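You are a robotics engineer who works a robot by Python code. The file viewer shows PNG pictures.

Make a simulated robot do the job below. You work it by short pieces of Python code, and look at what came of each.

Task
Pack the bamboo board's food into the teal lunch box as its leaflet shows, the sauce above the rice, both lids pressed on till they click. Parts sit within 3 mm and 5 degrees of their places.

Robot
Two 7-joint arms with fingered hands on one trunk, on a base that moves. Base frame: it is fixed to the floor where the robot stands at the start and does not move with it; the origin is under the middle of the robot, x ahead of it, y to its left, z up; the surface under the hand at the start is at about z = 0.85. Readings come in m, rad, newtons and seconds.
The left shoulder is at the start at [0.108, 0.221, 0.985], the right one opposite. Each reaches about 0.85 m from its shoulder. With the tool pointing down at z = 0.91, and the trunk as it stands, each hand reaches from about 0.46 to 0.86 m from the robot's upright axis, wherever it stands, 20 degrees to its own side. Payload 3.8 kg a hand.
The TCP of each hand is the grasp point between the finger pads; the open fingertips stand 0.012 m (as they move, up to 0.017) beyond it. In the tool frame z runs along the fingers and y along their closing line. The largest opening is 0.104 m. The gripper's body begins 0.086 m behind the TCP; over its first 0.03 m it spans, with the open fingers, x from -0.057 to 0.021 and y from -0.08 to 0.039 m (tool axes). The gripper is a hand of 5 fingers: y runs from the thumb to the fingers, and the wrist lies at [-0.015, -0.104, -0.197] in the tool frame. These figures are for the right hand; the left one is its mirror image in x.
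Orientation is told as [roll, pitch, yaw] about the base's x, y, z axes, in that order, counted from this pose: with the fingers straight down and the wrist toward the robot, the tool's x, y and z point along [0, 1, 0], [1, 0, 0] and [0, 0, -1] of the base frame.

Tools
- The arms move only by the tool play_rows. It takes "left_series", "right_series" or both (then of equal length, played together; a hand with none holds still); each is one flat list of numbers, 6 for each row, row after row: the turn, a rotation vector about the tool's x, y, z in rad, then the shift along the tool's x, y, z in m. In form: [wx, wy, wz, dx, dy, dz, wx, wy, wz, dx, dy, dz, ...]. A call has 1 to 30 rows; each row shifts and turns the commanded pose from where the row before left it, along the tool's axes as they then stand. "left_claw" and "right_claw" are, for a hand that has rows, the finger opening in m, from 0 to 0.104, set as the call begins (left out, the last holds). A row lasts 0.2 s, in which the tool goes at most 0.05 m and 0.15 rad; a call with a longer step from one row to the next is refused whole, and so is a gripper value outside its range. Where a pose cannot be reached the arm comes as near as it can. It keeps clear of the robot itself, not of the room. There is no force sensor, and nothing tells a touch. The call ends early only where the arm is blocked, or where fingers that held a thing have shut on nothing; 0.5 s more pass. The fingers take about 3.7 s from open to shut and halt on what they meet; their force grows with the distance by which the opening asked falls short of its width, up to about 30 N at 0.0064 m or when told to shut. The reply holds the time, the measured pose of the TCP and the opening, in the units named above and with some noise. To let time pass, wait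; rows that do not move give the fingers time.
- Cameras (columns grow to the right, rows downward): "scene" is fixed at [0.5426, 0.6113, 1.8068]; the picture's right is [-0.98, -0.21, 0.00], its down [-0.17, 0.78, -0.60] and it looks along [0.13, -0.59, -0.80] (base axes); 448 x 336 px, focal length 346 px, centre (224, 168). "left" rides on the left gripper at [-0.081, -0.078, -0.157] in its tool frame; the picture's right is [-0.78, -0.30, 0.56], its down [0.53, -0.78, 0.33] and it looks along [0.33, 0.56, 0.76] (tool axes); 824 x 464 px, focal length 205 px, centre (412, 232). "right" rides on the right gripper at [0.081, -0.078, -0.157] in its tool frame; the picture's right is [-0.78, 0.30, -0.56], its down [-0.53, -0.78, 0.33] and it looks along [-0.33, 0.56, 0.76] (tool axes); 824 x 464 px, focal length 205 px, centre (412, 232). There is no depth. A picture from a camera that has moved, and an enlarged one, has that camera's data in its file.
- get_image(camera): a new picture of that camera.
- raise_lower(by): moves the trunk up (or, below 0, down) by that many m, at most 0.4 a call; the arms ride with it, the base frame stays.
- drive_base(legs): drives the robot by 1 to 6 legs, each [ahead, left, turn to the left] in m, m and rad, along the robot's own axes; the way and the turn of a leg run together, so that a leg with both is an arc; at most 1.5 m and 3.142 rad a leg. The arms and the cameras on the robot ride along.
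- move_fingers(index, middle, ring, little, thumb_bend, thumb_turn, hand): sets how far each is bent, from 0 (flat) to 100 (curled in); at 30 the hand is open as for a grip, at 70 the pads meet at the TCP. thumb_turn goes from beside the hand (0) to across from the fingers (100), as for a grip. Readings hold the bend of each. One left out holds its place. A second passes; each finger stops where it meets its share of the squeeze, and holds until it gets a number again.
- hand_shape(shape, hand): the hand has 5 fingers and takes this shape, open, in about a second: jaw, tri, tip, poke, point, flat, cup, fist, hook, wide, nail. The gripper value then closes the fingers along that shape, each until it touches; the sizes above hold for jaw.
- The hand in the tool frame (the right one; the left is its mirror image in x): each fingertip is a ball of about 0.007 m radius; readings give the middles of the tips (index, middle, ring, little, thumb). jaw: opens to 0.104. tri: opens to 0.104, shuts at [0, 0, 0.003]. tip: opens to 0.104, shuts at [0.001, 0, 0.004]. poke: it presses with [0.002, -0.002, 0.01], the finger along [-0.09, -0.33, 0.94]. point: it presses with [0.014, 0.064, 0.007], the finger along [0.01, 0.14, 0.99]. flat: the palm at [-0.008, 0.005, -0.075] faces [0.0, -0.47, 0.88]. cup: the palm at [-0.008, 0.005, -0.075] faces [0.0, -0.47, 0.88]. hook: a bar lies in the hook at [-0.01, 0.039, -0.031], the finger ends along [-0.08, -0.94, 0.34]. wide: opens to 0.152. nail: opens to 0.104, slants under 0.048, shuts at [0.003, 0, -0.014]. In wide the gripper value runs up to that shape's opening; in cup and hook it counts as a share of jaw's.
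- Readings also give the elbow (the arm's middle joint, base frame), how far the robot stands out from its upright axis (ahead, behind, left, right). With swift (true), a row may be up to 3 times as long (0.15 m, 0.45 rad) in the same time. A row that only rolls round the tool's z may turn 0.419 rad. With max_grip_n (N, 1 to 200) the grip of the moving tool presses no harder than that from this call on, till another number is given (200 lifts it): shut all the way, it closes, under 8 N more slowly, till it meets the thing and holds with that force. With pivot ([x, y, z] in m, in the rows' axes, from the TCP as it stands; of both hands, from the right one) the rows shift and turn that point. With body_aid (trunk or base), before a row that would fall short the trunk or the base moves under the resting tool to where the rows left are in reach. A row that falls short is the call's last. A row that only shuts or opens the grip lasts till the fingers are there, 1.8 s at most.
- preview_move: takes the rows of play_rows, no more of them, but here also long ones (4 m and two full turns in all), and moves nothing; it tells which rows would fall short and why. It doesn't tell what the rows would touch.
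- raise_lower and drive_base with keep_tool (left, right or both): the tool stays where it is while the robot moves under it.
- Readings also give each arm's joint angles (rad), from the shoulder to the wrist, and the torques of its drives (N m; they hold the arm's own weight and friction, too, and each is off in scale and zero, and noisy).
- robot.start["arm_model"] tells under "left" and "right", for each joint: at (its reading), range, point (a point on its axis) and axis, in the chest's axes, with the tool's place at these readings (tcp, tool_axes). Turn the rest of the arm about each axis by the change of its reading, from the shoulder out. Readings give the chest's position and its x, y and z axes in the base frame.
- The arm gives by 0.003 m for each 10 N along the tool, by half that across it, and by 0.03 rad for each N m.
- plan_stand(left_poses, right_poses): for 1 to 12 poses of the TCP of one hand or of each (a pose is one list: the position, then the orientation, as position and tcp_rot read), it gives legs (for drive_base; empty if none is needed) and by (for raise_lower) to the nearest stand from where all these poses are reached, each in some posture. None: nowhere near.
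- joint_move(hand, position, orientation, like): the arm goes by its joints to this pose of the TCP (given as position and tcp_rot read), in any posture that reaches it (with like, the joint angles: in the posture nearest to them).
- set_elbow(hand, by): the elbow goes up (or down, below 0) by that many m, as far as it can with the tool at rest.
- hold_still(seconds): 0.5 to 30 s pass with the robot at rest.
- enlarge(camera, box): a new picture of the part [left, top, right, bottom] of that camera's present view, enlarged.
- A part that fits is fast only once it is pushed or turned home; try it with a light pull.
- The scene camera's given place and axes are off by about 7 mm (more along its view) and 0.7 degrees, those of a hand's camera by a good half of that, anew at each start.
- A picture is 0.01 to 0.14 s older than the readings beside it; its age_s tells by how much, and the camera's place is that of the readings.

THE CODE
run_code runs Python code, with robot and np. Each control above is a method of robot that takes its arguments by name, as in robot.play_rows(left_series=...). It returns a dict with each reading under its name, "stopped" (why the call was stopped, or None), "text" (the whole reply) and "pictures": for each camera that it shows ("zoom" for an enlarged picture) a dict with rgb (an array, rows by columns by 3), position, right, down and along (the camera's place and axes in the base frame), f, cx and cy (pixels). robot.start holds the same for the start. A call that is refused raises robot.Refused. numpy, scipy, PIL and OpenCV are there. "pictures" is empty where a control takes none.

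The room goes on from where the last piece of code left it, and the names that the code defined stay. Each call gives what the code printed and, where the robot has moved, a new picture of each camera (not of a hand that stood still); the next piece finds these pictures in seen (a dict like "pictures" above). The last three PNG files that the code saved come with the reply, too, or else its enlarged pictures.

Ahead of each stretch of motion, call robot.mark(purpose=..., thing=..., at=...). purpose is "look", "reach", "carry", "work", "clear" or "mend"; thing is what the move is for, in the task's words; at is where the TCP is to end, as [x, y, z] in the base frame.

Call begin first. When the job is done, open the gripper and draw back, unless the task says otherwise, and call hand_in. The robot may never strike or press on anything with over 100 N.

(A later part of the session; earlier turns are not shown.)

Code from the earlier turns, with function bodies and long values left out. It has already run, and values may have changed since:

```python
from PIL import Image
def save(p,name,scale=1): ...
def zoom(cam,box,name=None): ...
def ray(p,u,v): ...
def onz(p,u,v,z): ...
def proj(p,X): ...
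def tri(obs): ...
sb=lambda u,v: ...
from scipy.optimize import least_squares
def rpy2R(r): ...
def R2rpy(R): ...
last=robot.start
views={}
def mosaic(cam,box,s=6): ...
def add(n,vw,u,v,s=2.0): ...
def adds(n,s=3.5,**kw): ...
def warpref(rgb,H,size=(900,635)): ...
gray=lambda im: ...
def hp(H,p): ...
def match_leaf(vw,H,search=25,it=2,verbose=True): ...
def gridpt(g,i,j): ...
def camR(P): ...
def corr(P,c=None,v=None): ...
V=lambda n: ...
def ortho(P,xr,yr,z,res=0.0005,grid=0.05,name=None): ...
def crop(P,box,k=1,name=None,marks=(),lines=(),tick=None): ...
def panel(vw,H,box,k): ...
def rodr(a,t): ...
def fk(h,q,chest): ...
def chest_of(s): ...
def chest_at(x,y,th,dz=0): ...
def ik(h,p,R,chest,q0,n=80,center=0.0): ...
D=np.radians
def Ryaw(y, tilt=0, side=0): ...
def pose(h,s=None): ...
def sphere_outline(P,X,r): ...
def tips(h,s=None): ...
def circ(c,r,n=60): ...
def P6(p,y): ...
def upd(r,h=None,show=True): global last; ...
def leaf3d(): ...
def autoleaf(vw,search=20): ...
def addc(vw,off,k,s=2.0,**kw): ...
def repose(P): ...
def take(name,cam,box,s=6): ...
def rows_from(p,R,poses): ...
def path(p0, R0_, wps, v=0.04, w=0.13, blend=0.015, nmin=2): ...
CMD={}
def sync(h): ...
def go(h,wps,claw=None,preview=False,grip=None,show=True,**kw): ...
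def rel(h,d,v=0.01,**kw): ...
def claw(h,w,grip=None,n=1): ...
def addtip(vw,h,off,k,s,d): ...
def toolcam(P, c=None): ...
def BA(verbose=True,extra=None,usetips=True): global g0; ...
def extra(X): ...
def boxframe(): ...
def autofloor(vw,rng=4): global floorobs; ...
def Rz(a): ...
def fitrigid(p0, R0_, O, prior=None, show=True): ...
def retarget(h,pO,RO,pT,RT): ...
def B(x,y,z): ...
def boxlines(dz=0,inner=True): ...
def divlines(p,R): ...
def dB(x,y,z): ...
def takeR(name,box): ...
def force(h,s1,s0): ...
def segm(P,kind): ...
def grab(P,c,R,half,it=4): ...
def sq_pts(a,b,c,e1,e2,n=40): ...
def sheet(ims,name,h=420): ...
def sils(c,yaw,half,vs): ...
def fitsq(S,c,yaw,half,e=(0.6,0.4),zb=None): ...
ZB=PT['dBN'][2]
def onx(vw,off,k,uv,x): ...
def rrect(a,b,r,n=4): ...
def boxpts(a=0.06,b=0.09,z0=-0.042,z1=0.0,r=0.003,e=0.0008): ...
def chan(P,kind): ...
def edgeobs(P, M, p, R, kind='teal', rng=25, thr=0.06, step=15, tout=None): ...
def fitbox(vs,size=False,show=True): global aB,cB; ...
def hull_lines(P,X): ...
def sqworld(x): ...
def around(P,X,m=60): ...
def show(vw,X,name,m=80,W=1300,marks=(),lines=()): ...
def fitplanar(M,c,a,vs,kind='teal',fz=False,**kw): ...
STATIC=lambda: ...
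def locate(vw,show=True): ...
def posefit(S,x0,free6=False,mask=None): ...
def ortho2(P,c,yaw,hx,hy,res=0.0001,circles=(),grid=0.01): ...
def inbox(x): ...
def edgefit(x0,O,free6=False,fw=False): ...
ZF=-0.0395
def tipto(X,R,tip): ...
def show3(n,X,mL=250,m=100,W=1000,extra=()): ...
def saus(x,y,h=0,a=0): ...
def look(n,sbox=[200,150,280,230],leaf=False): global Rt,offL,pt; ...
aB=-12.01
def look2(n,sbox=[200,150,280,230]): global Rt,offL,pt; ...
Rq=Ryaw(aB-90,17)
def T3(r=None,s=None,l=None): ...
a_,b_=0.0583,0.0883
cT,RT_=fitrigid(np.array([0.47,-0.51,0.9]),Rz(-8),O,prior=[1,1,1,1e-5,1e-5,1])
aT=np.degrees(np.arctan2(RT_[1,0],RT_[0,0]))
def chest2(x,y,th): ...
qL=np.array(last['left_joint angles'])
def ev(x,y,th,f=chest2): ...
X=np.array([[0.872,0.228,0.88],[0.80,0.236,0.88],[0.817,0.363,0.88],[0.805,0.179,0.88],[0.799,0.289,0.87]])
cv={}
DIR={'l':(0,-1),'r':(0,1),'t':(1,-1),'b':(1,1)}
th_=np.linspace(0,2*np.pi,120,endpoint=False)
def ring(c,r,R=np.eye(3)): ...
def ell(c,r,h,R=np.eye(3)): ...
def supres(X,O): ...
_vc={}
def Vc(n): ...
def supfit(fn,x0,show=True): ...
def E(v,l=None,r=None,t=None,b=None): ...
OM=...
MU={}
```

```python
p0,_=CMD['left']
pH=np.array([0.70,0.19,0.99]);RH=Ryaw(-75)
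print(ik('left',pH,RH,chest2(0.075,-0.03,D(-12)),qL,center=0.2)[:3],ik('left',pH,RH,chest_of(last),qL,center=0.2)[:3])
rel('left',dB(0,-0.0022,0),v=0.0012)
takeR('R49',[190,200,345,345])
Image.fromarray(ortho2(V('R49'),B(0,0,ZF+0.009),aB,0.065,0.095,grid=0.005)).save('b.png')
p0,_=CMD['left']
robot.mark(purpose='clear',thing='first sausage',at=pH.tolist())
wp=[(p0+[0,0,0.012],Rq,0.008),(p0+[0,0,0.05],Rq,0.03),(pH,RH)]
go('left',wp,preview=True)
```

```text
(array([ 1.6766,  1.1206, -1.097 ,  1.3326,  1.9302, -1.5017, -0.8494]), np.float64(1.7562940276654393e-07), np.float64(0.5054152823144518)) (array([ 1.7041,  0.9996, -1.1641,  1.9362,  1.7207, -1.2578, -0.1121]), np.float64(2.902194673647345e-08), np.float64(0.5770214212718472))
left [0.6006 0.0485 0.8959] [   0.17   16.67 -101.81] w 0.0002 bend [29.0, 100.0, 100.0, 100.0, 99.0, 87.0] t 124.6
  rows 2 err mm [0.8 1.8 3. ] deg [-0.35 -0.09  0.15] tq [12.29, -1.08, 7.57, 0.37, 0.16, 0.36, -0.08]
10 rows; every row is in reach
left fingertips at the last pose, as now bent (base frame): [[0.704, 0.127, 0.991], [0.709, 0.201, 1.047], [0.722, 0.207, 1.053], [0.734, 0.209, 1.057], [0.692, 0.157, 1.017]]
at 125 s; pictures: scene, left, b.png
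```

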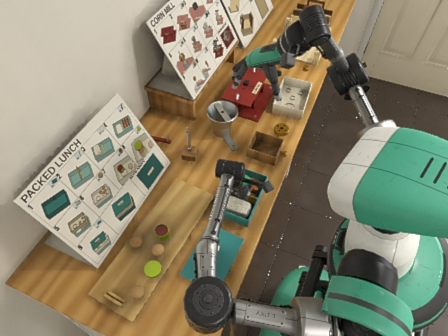

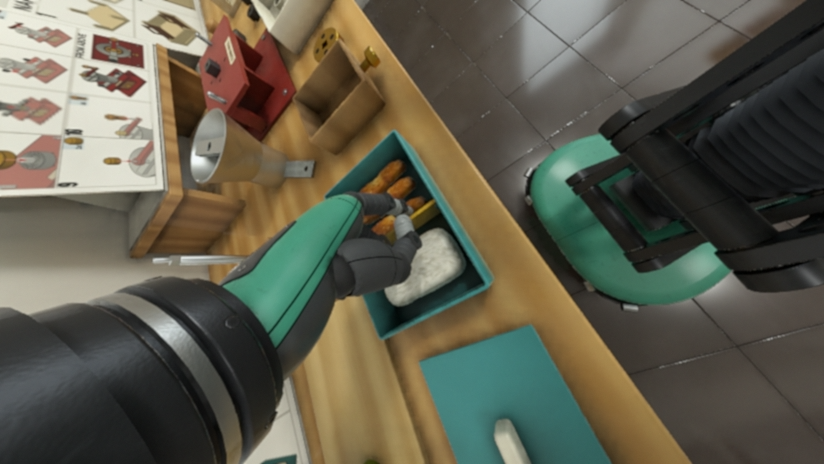

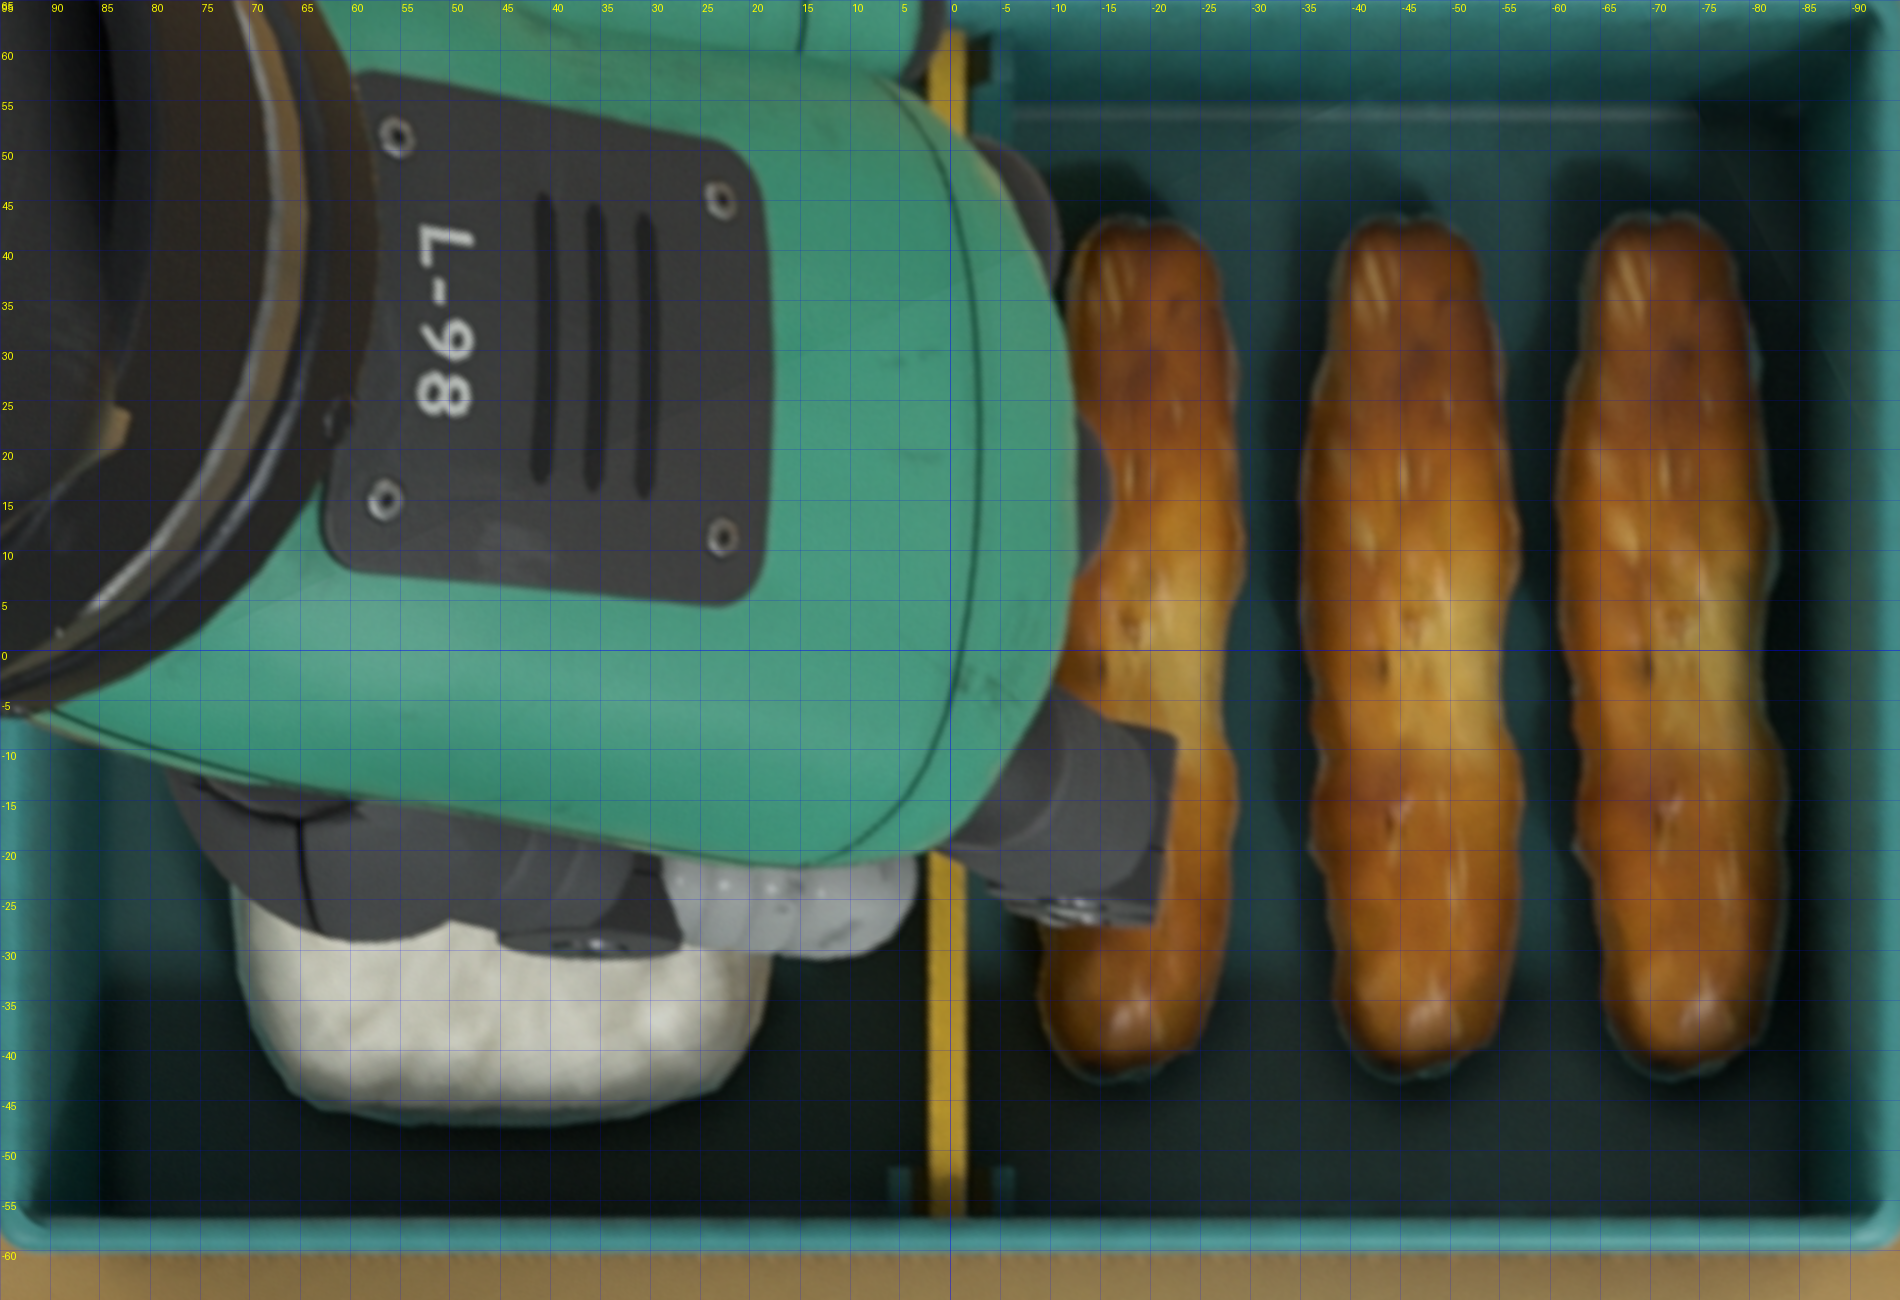

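```python
go('left',wp)
takeR('R50',[190,200,345,345]);take('S50','scene',[200,150,280,230]);fitbox(['R50','S50'])
Image.fromarray(ortho2(V('R50'),B(0,0,ZF+0.009),aB,0.065,0.095,grid=0.005)).save('a.png')
Image.fromarray(views['S50']['rgb']).resize((960,960)).save('b.png')
```

```text
left [0.6998 0.1928 0.9912] [  0.23   0.23 -74.89] w 0.0963 bend [29.0, 100.0, 100.0, 100.0, 99.0, 87.0] t 127.3
  rows 10 err mm [-0.2  2.8  1.2] deg [ 0.28 -0.16  0.11] tq [11.35, -1.07, 8.42, -0.32, 0.17, 0.77, -0.09]
box [ 0.5981 -0.001   0.8955] -11.99 dsize [0. 0.] n 185 mad 0.64
at 127 s; pictures: scene, left, a.png, b.png
```

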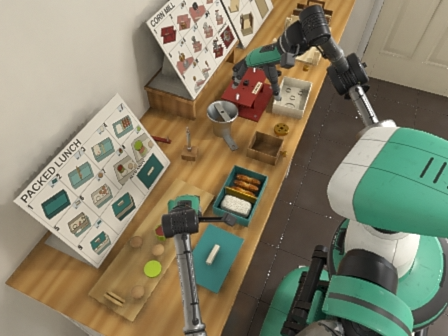

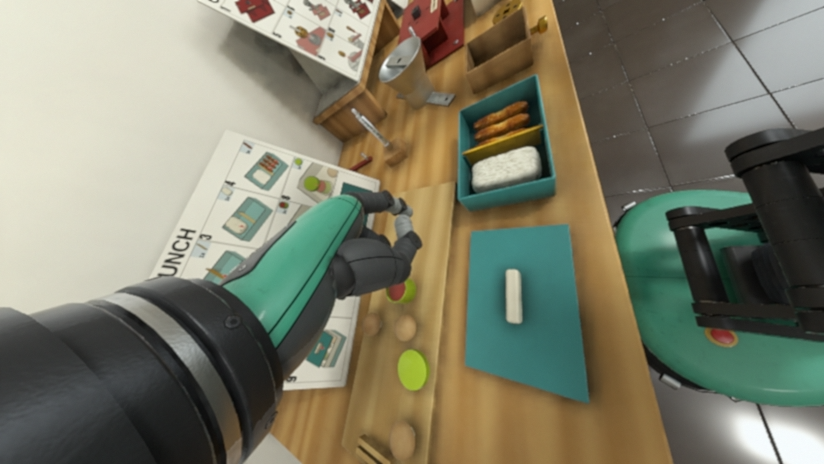

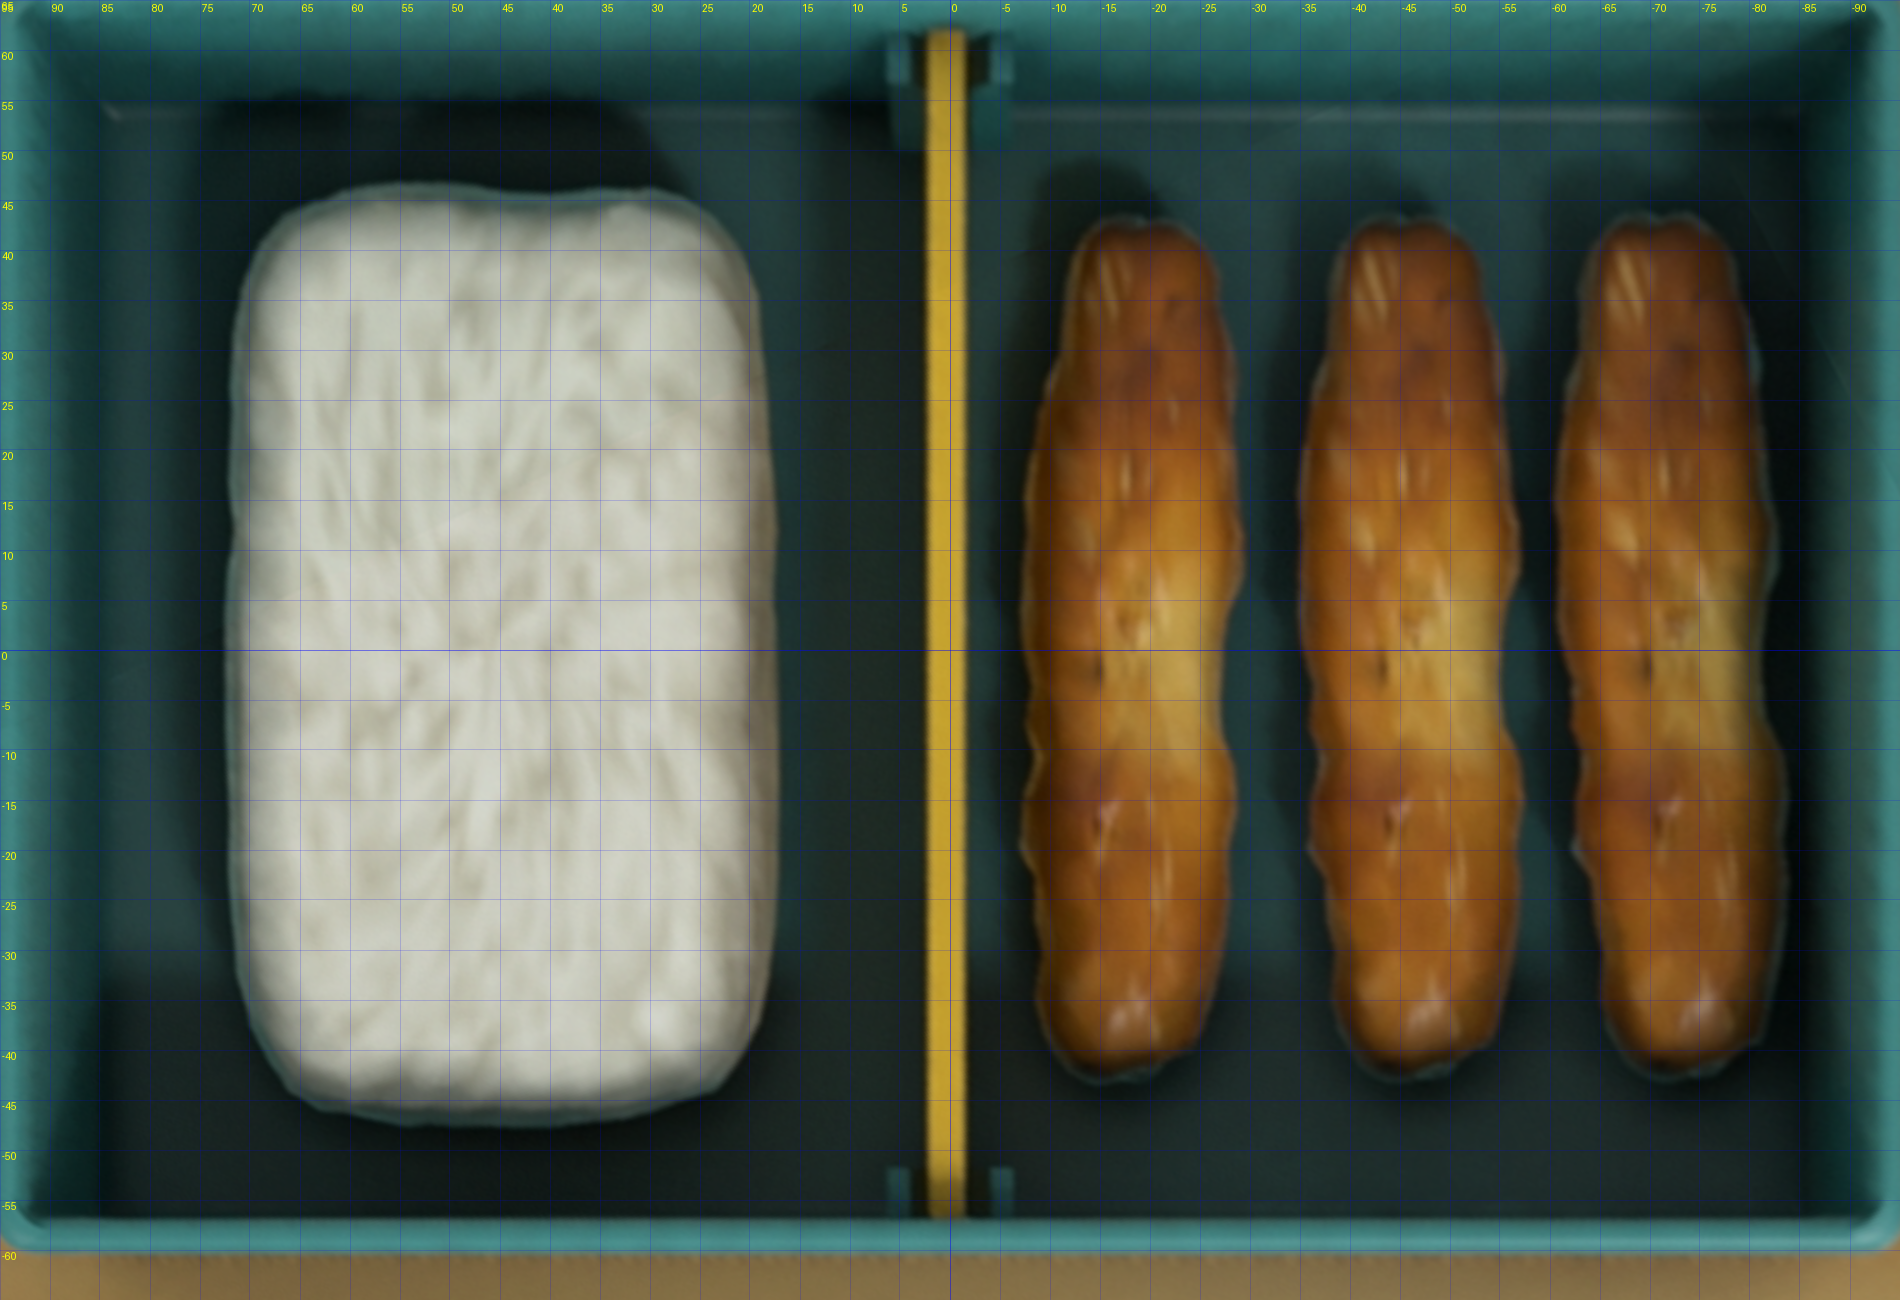

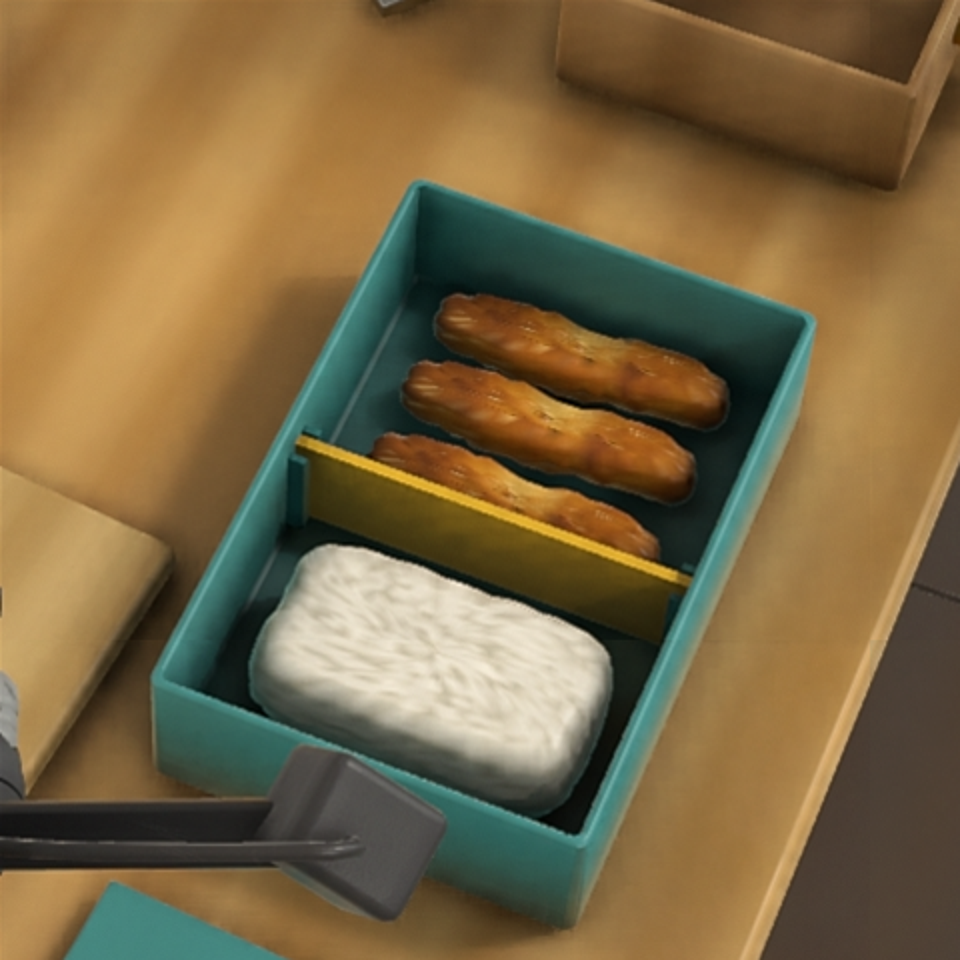

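```python
robot.mark(purpose='reach',thing='cream tray',at=(cT+[0,0,-0.018]).tolist())
bx,by,bt=last['robot x, y, heading'];tg=np.array([0.078,-0.03]);tt=D(-12.5)
d=rodr([0,0,1],-(bt+tt)/2)@np.r_[tg-[bx,by],0];print(d,tt-bt)
r=upd(robot.drive_base(legs=[[float(d[0]),float(d[1]),float(tt-bt)]],keep_tool='left'),'right');print(r['stopped'],r['robot x, y, heading'],r['left_position'],r['chest position'])
RFIX=None;sync('right');sync('left')
```

```text
[-0.0556 -0.2494  0.    ] 0.03583384350070881
right [ 0.4898 -0.3055  1.228 ] [  0.06   0.   -12.49] w 0.1037 bend [30.0, 30.0, 30.0, 30.0, 30.0, 97.0] t 133.0
None [0.0729, -0.0285, -0.22] [0.7006, 0.1932, 0.991] [0.1075, -0.0373, 1.0912]
at 133 s; pictures: scene, right
```

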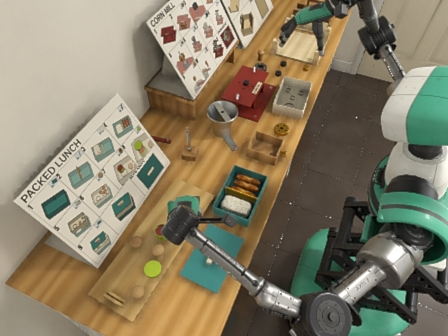

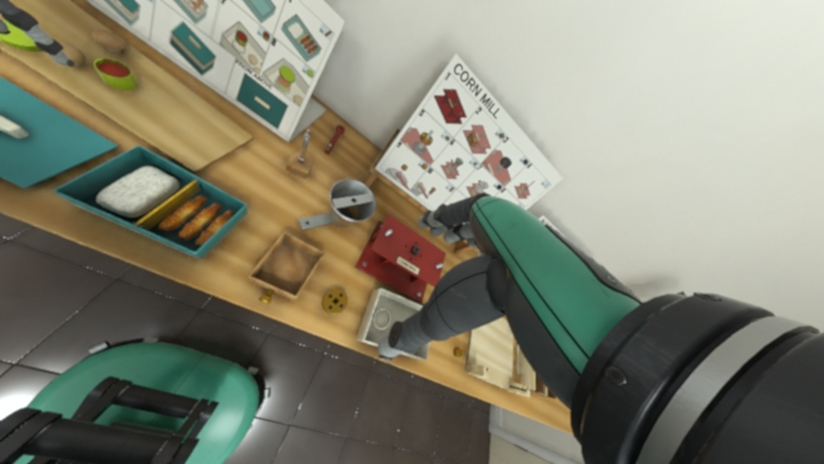

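```python
take('R51','right',[40,130,470,400]);take('S51','scene',[210,55,325,135])
locate('R51')
cv['R51']=show('R51',np.array([[0.42,-0.40,0.86],[0.70,-0.40,0.95],[0.65,-0.62,0.95],[0.40,-0.6,0.9]]),'a.png',m=60,W=1200)
crop(V('S51'),[0,0,690,480],2,'b.png',tick=50);cv['S51']=('S51',(0,0),2)
```

```text
R51 n 65 rms 0.41 dv [ 0.  -0.6  0.4  0.6  0.1 -1. ] tcp [ 0.4897 -0.3052  1.229 ] -cmd [-0.1  0.3  1. ] [ 0.06 -0.02 -0.01]
R51 a.png off [1820, 501] k 1.3
at 133 s; pictures: a.png, b.png
```

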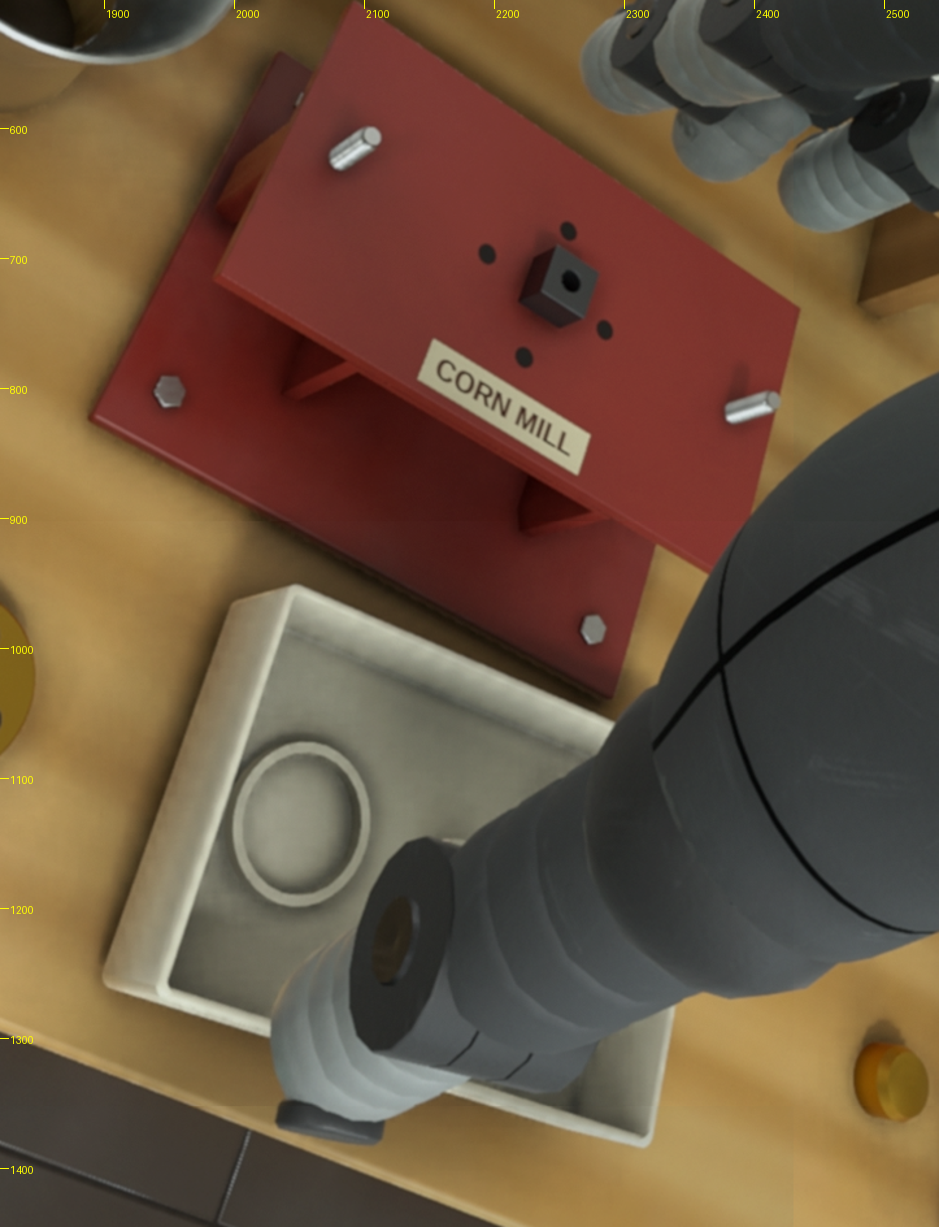

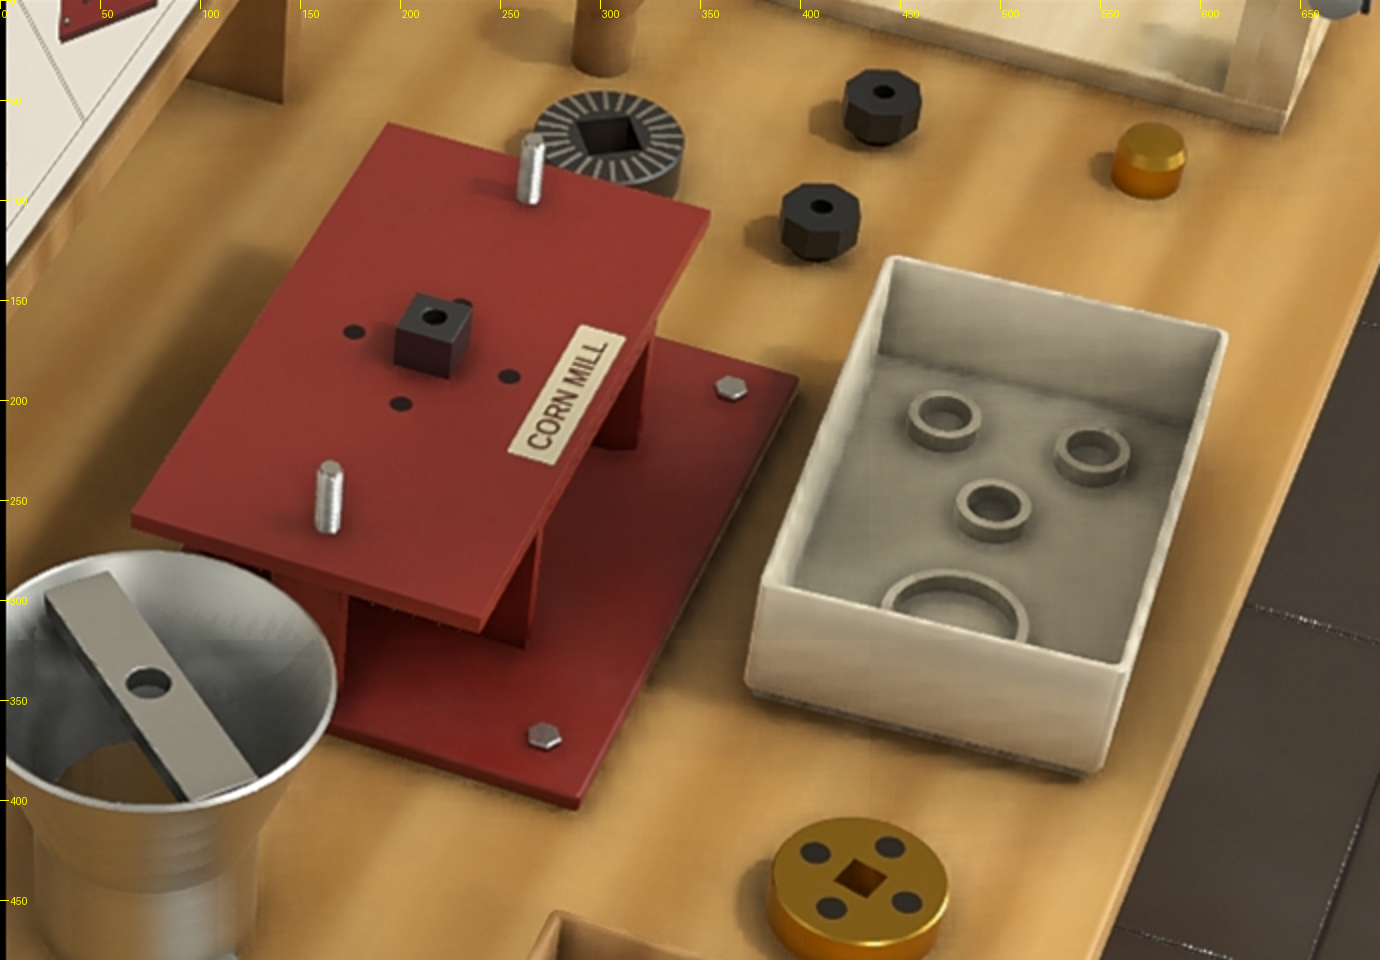

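```python
def TT(*a): return tri([(V(cv[v][0]),cv[v][1][0]+u/cv[v][2],cv[v][1][1]+w/cv[v][2]) for v,u,w in a])
p1,e=TT(('R51',217,274),('S51',481,621));print(p1,e,(p1-cT)@Rz(aT))
p2=onz(V('S51'),710/2,211/2,p1[2]);print(p2,(p2-cT)@Rz(aT))
O=[cv['R51']+((296,591),(a_,b_,0)),cv['R51']+((164,992),(-a_,b_,0)),cv['R51']+((646,1139),(-a_,-b_,0)),
   ('R47',(0,0),2,(923,345),(a_,-b_,0)),('R47',(0,0),2,(911,917),(-a_,-b_,0)),('R47',(0,0),2,(343,814),(-a_,b_,0)),
   ('S47',(0,0),2.5,(515,176),(a_,-b_,0)),('S47',(0,0),2.5,(928,267),(-a_,-b_,0)),('S47',(0,0),2.5,(803,684),(-a_,b_,0)),('S47',(0,0),2.5,(358,576),(a_,b_,0)),
   ('L37',(413,-209),1.6,(78,493),(a_,-b_,0)),('L37',(413,-209),1.6,(172,756),(a_,b_,0))]
cT,RT_=fitrigid(cT,Rz(aT),O,prior=[1,1,1,1e-5,1e-5,1]);aT=np.degrees(np.arctan2(RT_[1,0],RT_[0,0]));print(cT,aT)
RT0=Ryaw(aT)
pPre=cT+Rz(aT)@[0,0.004,0.02]
wp=[(pPre+[0,0,0.07],RT0),(pPre,RT0,0.025)]
go('right',wp+[(pPre-[0,0,0.045],RT0)],preview=True,blend=0.04)
```

```text
[ 0.628  -0.3702  0.9161] [0.00016461402124533025, 0.0001646140212451647] [0.1355 0.1531 0.0149]
[ 0.5821 -0.5907  0.9161] [ 0.1206 -0.0716  0.0149]
res [-1.1 -2.4 -0.6 -3.7  0.9 -1.1  1.3  1.1  2.1 -0.   0.2  0.8 -0.  -2.   1.2 -1.1  0.4  0.4  0.3  0.7  1.6  0.5  3.3 -1.7 -0.  -0.  -0.   0.  -0.
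  0. ] sd [0.0001 0.0003 0.0002 0.     0.     0.0013]
[ 0.472  -0.5046  0.9004] -7.844911328939037
15 rows; every row is in reach
right fingertips at the last pose, as now bent (base frame): [[0.531, -0.502, 0.873], [0.53, -0.519, 0.872], [0.527, -0.536, 0.876], [0.523, -0.551, 0.895], [0.414, -0.492, 0.874]]
at 133 s; pictures: scene
```

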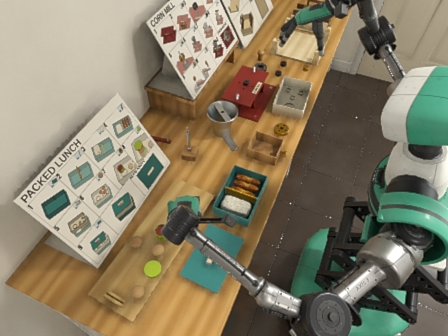

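```python
r=upd(robot.hand_shape(shape='wide',hand='right'),'right');print(r['right_fingertips'])
pPre=cT+Rz(aT)@[0,0.004,0.008]
go('right',[(pPre+[0,0,0.07],RT0),(pPre,RT0,0.025)],claw=0.14,blend=0.04,v=0.045);print(last['right_fingertips'])
take('R52','right',[220,100,620,464]);take('S52','scene',[240,55,325,135])
Image.fromarray(views['R52']['rgb']).resize((1200,1092)).save('a.png')
crop(V('S52'),[0,0,510,480],2,'b.png',tick=50)
```

```text
right [ 0.4895 -0.305   1.2283] [  0.06  -0.06 -12.49] w 0.1499 bend [14.0, 17.0, 16.0, 4.0, 0.0, 100.0] t 133.9
[[0.0056, 0.0824, -0.0129], [-0.0114, 0.0827, -0.0121], [-0.0275, 0.08, -0.0146], [-0.0449, 0.0738, -0.0341], [0.0015, -0.0834, -0.0145]]
right [ 0.4722 -0.5007  0.9087] [ 0.06 -0.17 -7.91] w 0.1403 bend [19.0, 20.0, 17.0, 7.0, 0.0, 100.0] t 136.9
  rows 13 err mm [-0.4 -0.1  0.3] deg [ 0.03 -0.18 -0.06] tq [7.02, 1.57, 7.48, -0.38, -0.29, -0.74, -0.01]
[[0.0062, 0.076, -0.009], [-0.0104, 0.0772, -0.0081], [-0.0281, 0.0779, -0.0115], [-0.0435, 0.0719, -0.0319], [-0.0001, -0.0778, -0.0089]]
at 137 s; pictures: scene, right, a.png, b.png
```

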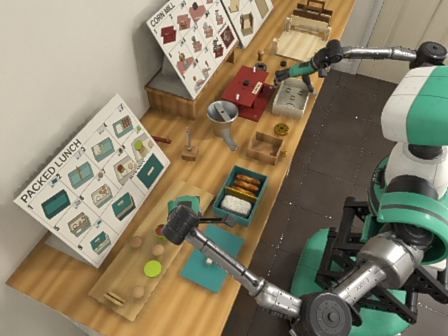

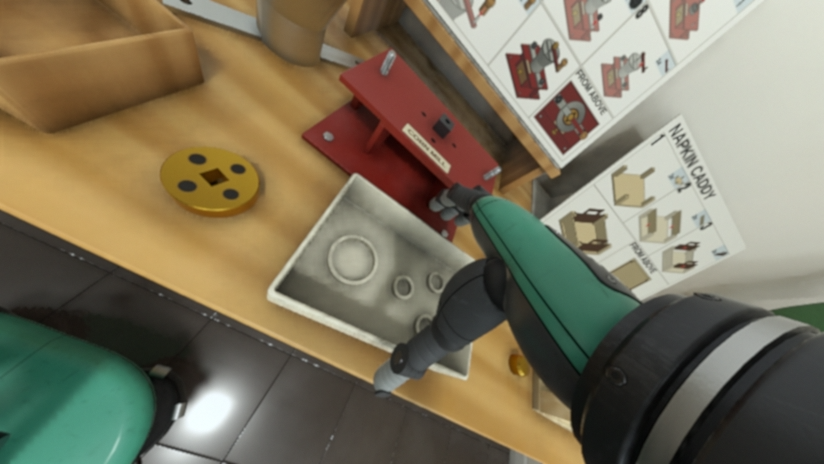

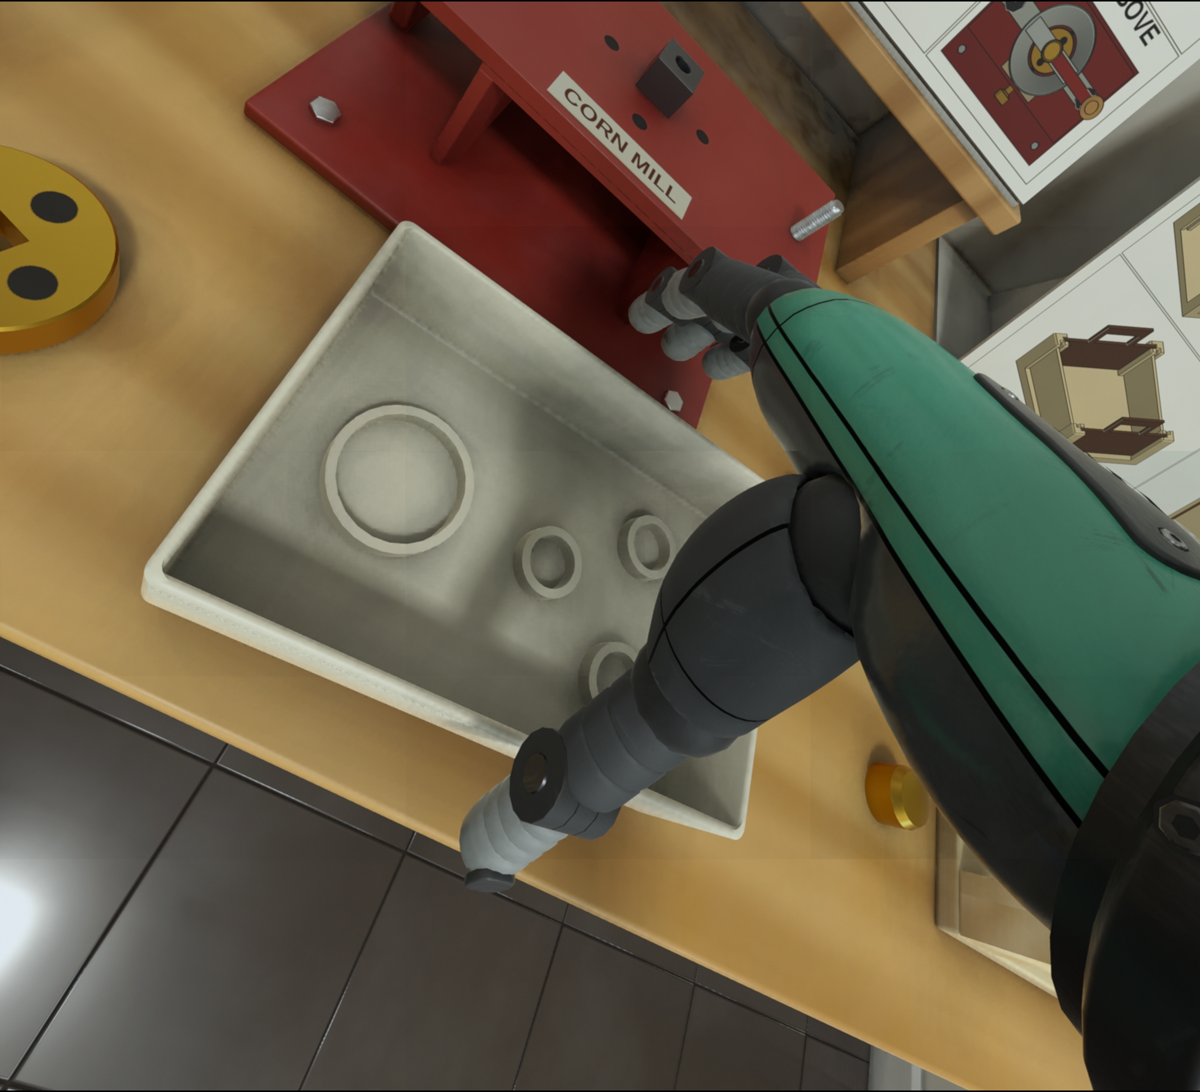

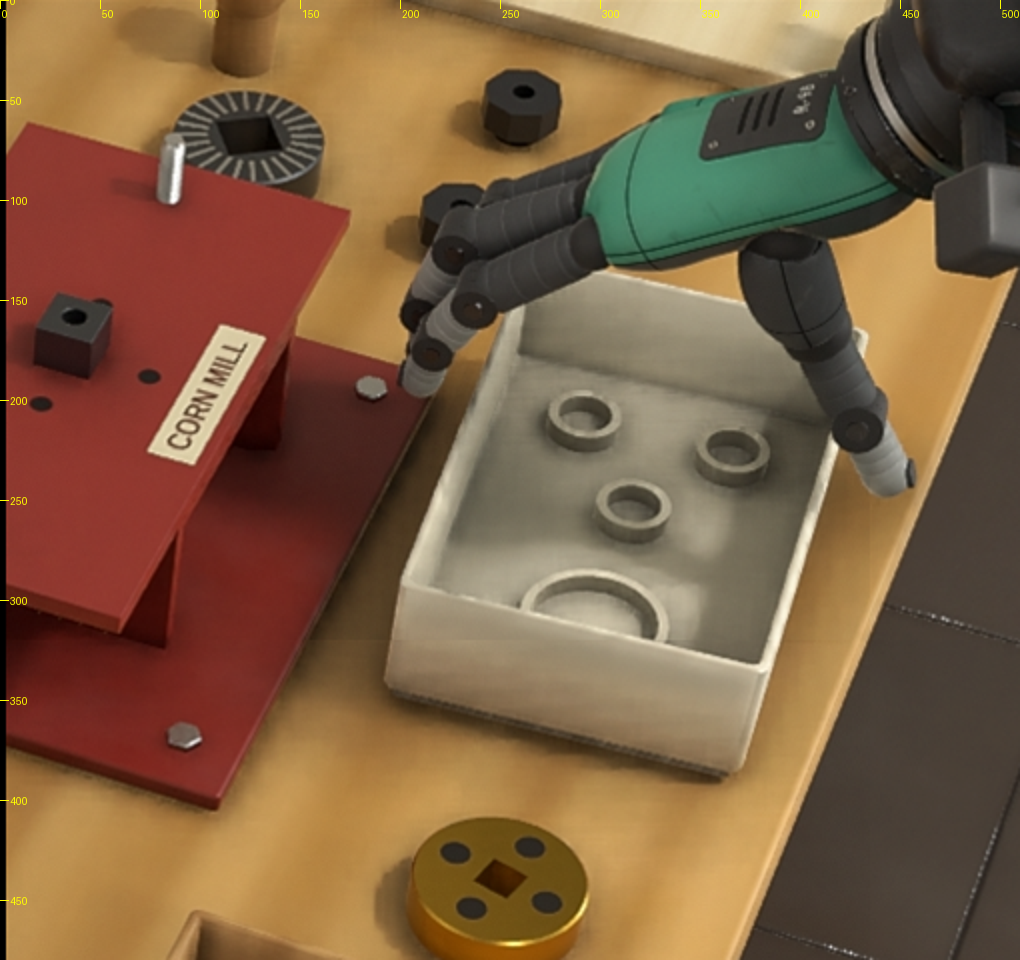

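```python
cv['R52']=('R52',(0,0),0.5);cv['S52']=('S52',(0,0),2)
pr,Rr=pose('right')
for n,a,b in [('thumbIP',(535,772),(858,430)),('idxDIP',(659,283),(432,355)),('idxPIP',(700,265),(474,309))]:
    X_,e=TT(('R52',*a),('S52',*b));print(n,((X_-pr)@Rr*1000).round(1),e)
O=[cv['R52']+((406,227),(a_,b_,0)),cv['R52']+((154,571),(-a_,b_,0)),cv['R52']+((739,833),(-a_,-b_,0))]
c2,R2=fitrigid(cT,Rz(aT),O,prior=[1,1,1,1e-5,1e-5,1]);print(c2,np.degrees(np.arctan2(R2[1,0],R2[0,0])),((c2-pr)@Rr*1000).round(1))
Image.fromarray(ortho2(V('R52'),c2,aT,0.068,0.098,grid=0.005)).save('a.png')
Image.fromarray(ortho2(V('R52'),c2-[0,0,0.034],aT,0.068,0.098,grid=0.005)).save('b.png')
for n,a,b in [('mid',(552,562),(633,504)),('far',(650,547),(584,414)),('big',(397,478),(594,620))]:
    X_,e=TT(('R52',*a),('S52',*b));print(n,((X_-c2)@R2*1000).round(1),e)
```

```text
thumbIP [  6.8 -65.5 -29.4] [0.00022381247674887434, 0.00022381247674896132]
idxDIP [ 14.3  72.8 -26.5] [0.00042321383505052496, 0.00042321383505085147]
idxPIP [ 16.8  61.6 -50.3] [0.0005580341882385689, 0.0005580341882386552]
res [ 4.9 -4.  -0.7  3.6 -3.7 -1.4  0.   0.   0.  -0.   0.  -0. ] sd [0.0001 0.0001 0.0002 0.     0.     0.0008]
[ 0.4733 -0.5028  0.901 ] -8.061878991430454 [-2.   1.3  7.7]
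mid [ -0.5 -16.  -34.2] [4.761572088077714e-05, 4.761572088099922e-05]
far [ 25.7 -55.8 -34.3] [0.00019792373513509217, 0.00019792373513523922]
big [ -1.6  47.2 -32.9] [0.0006641961663306839, 0.0006641961663308468]
at 137 s; pictures: a.png, b.png
```

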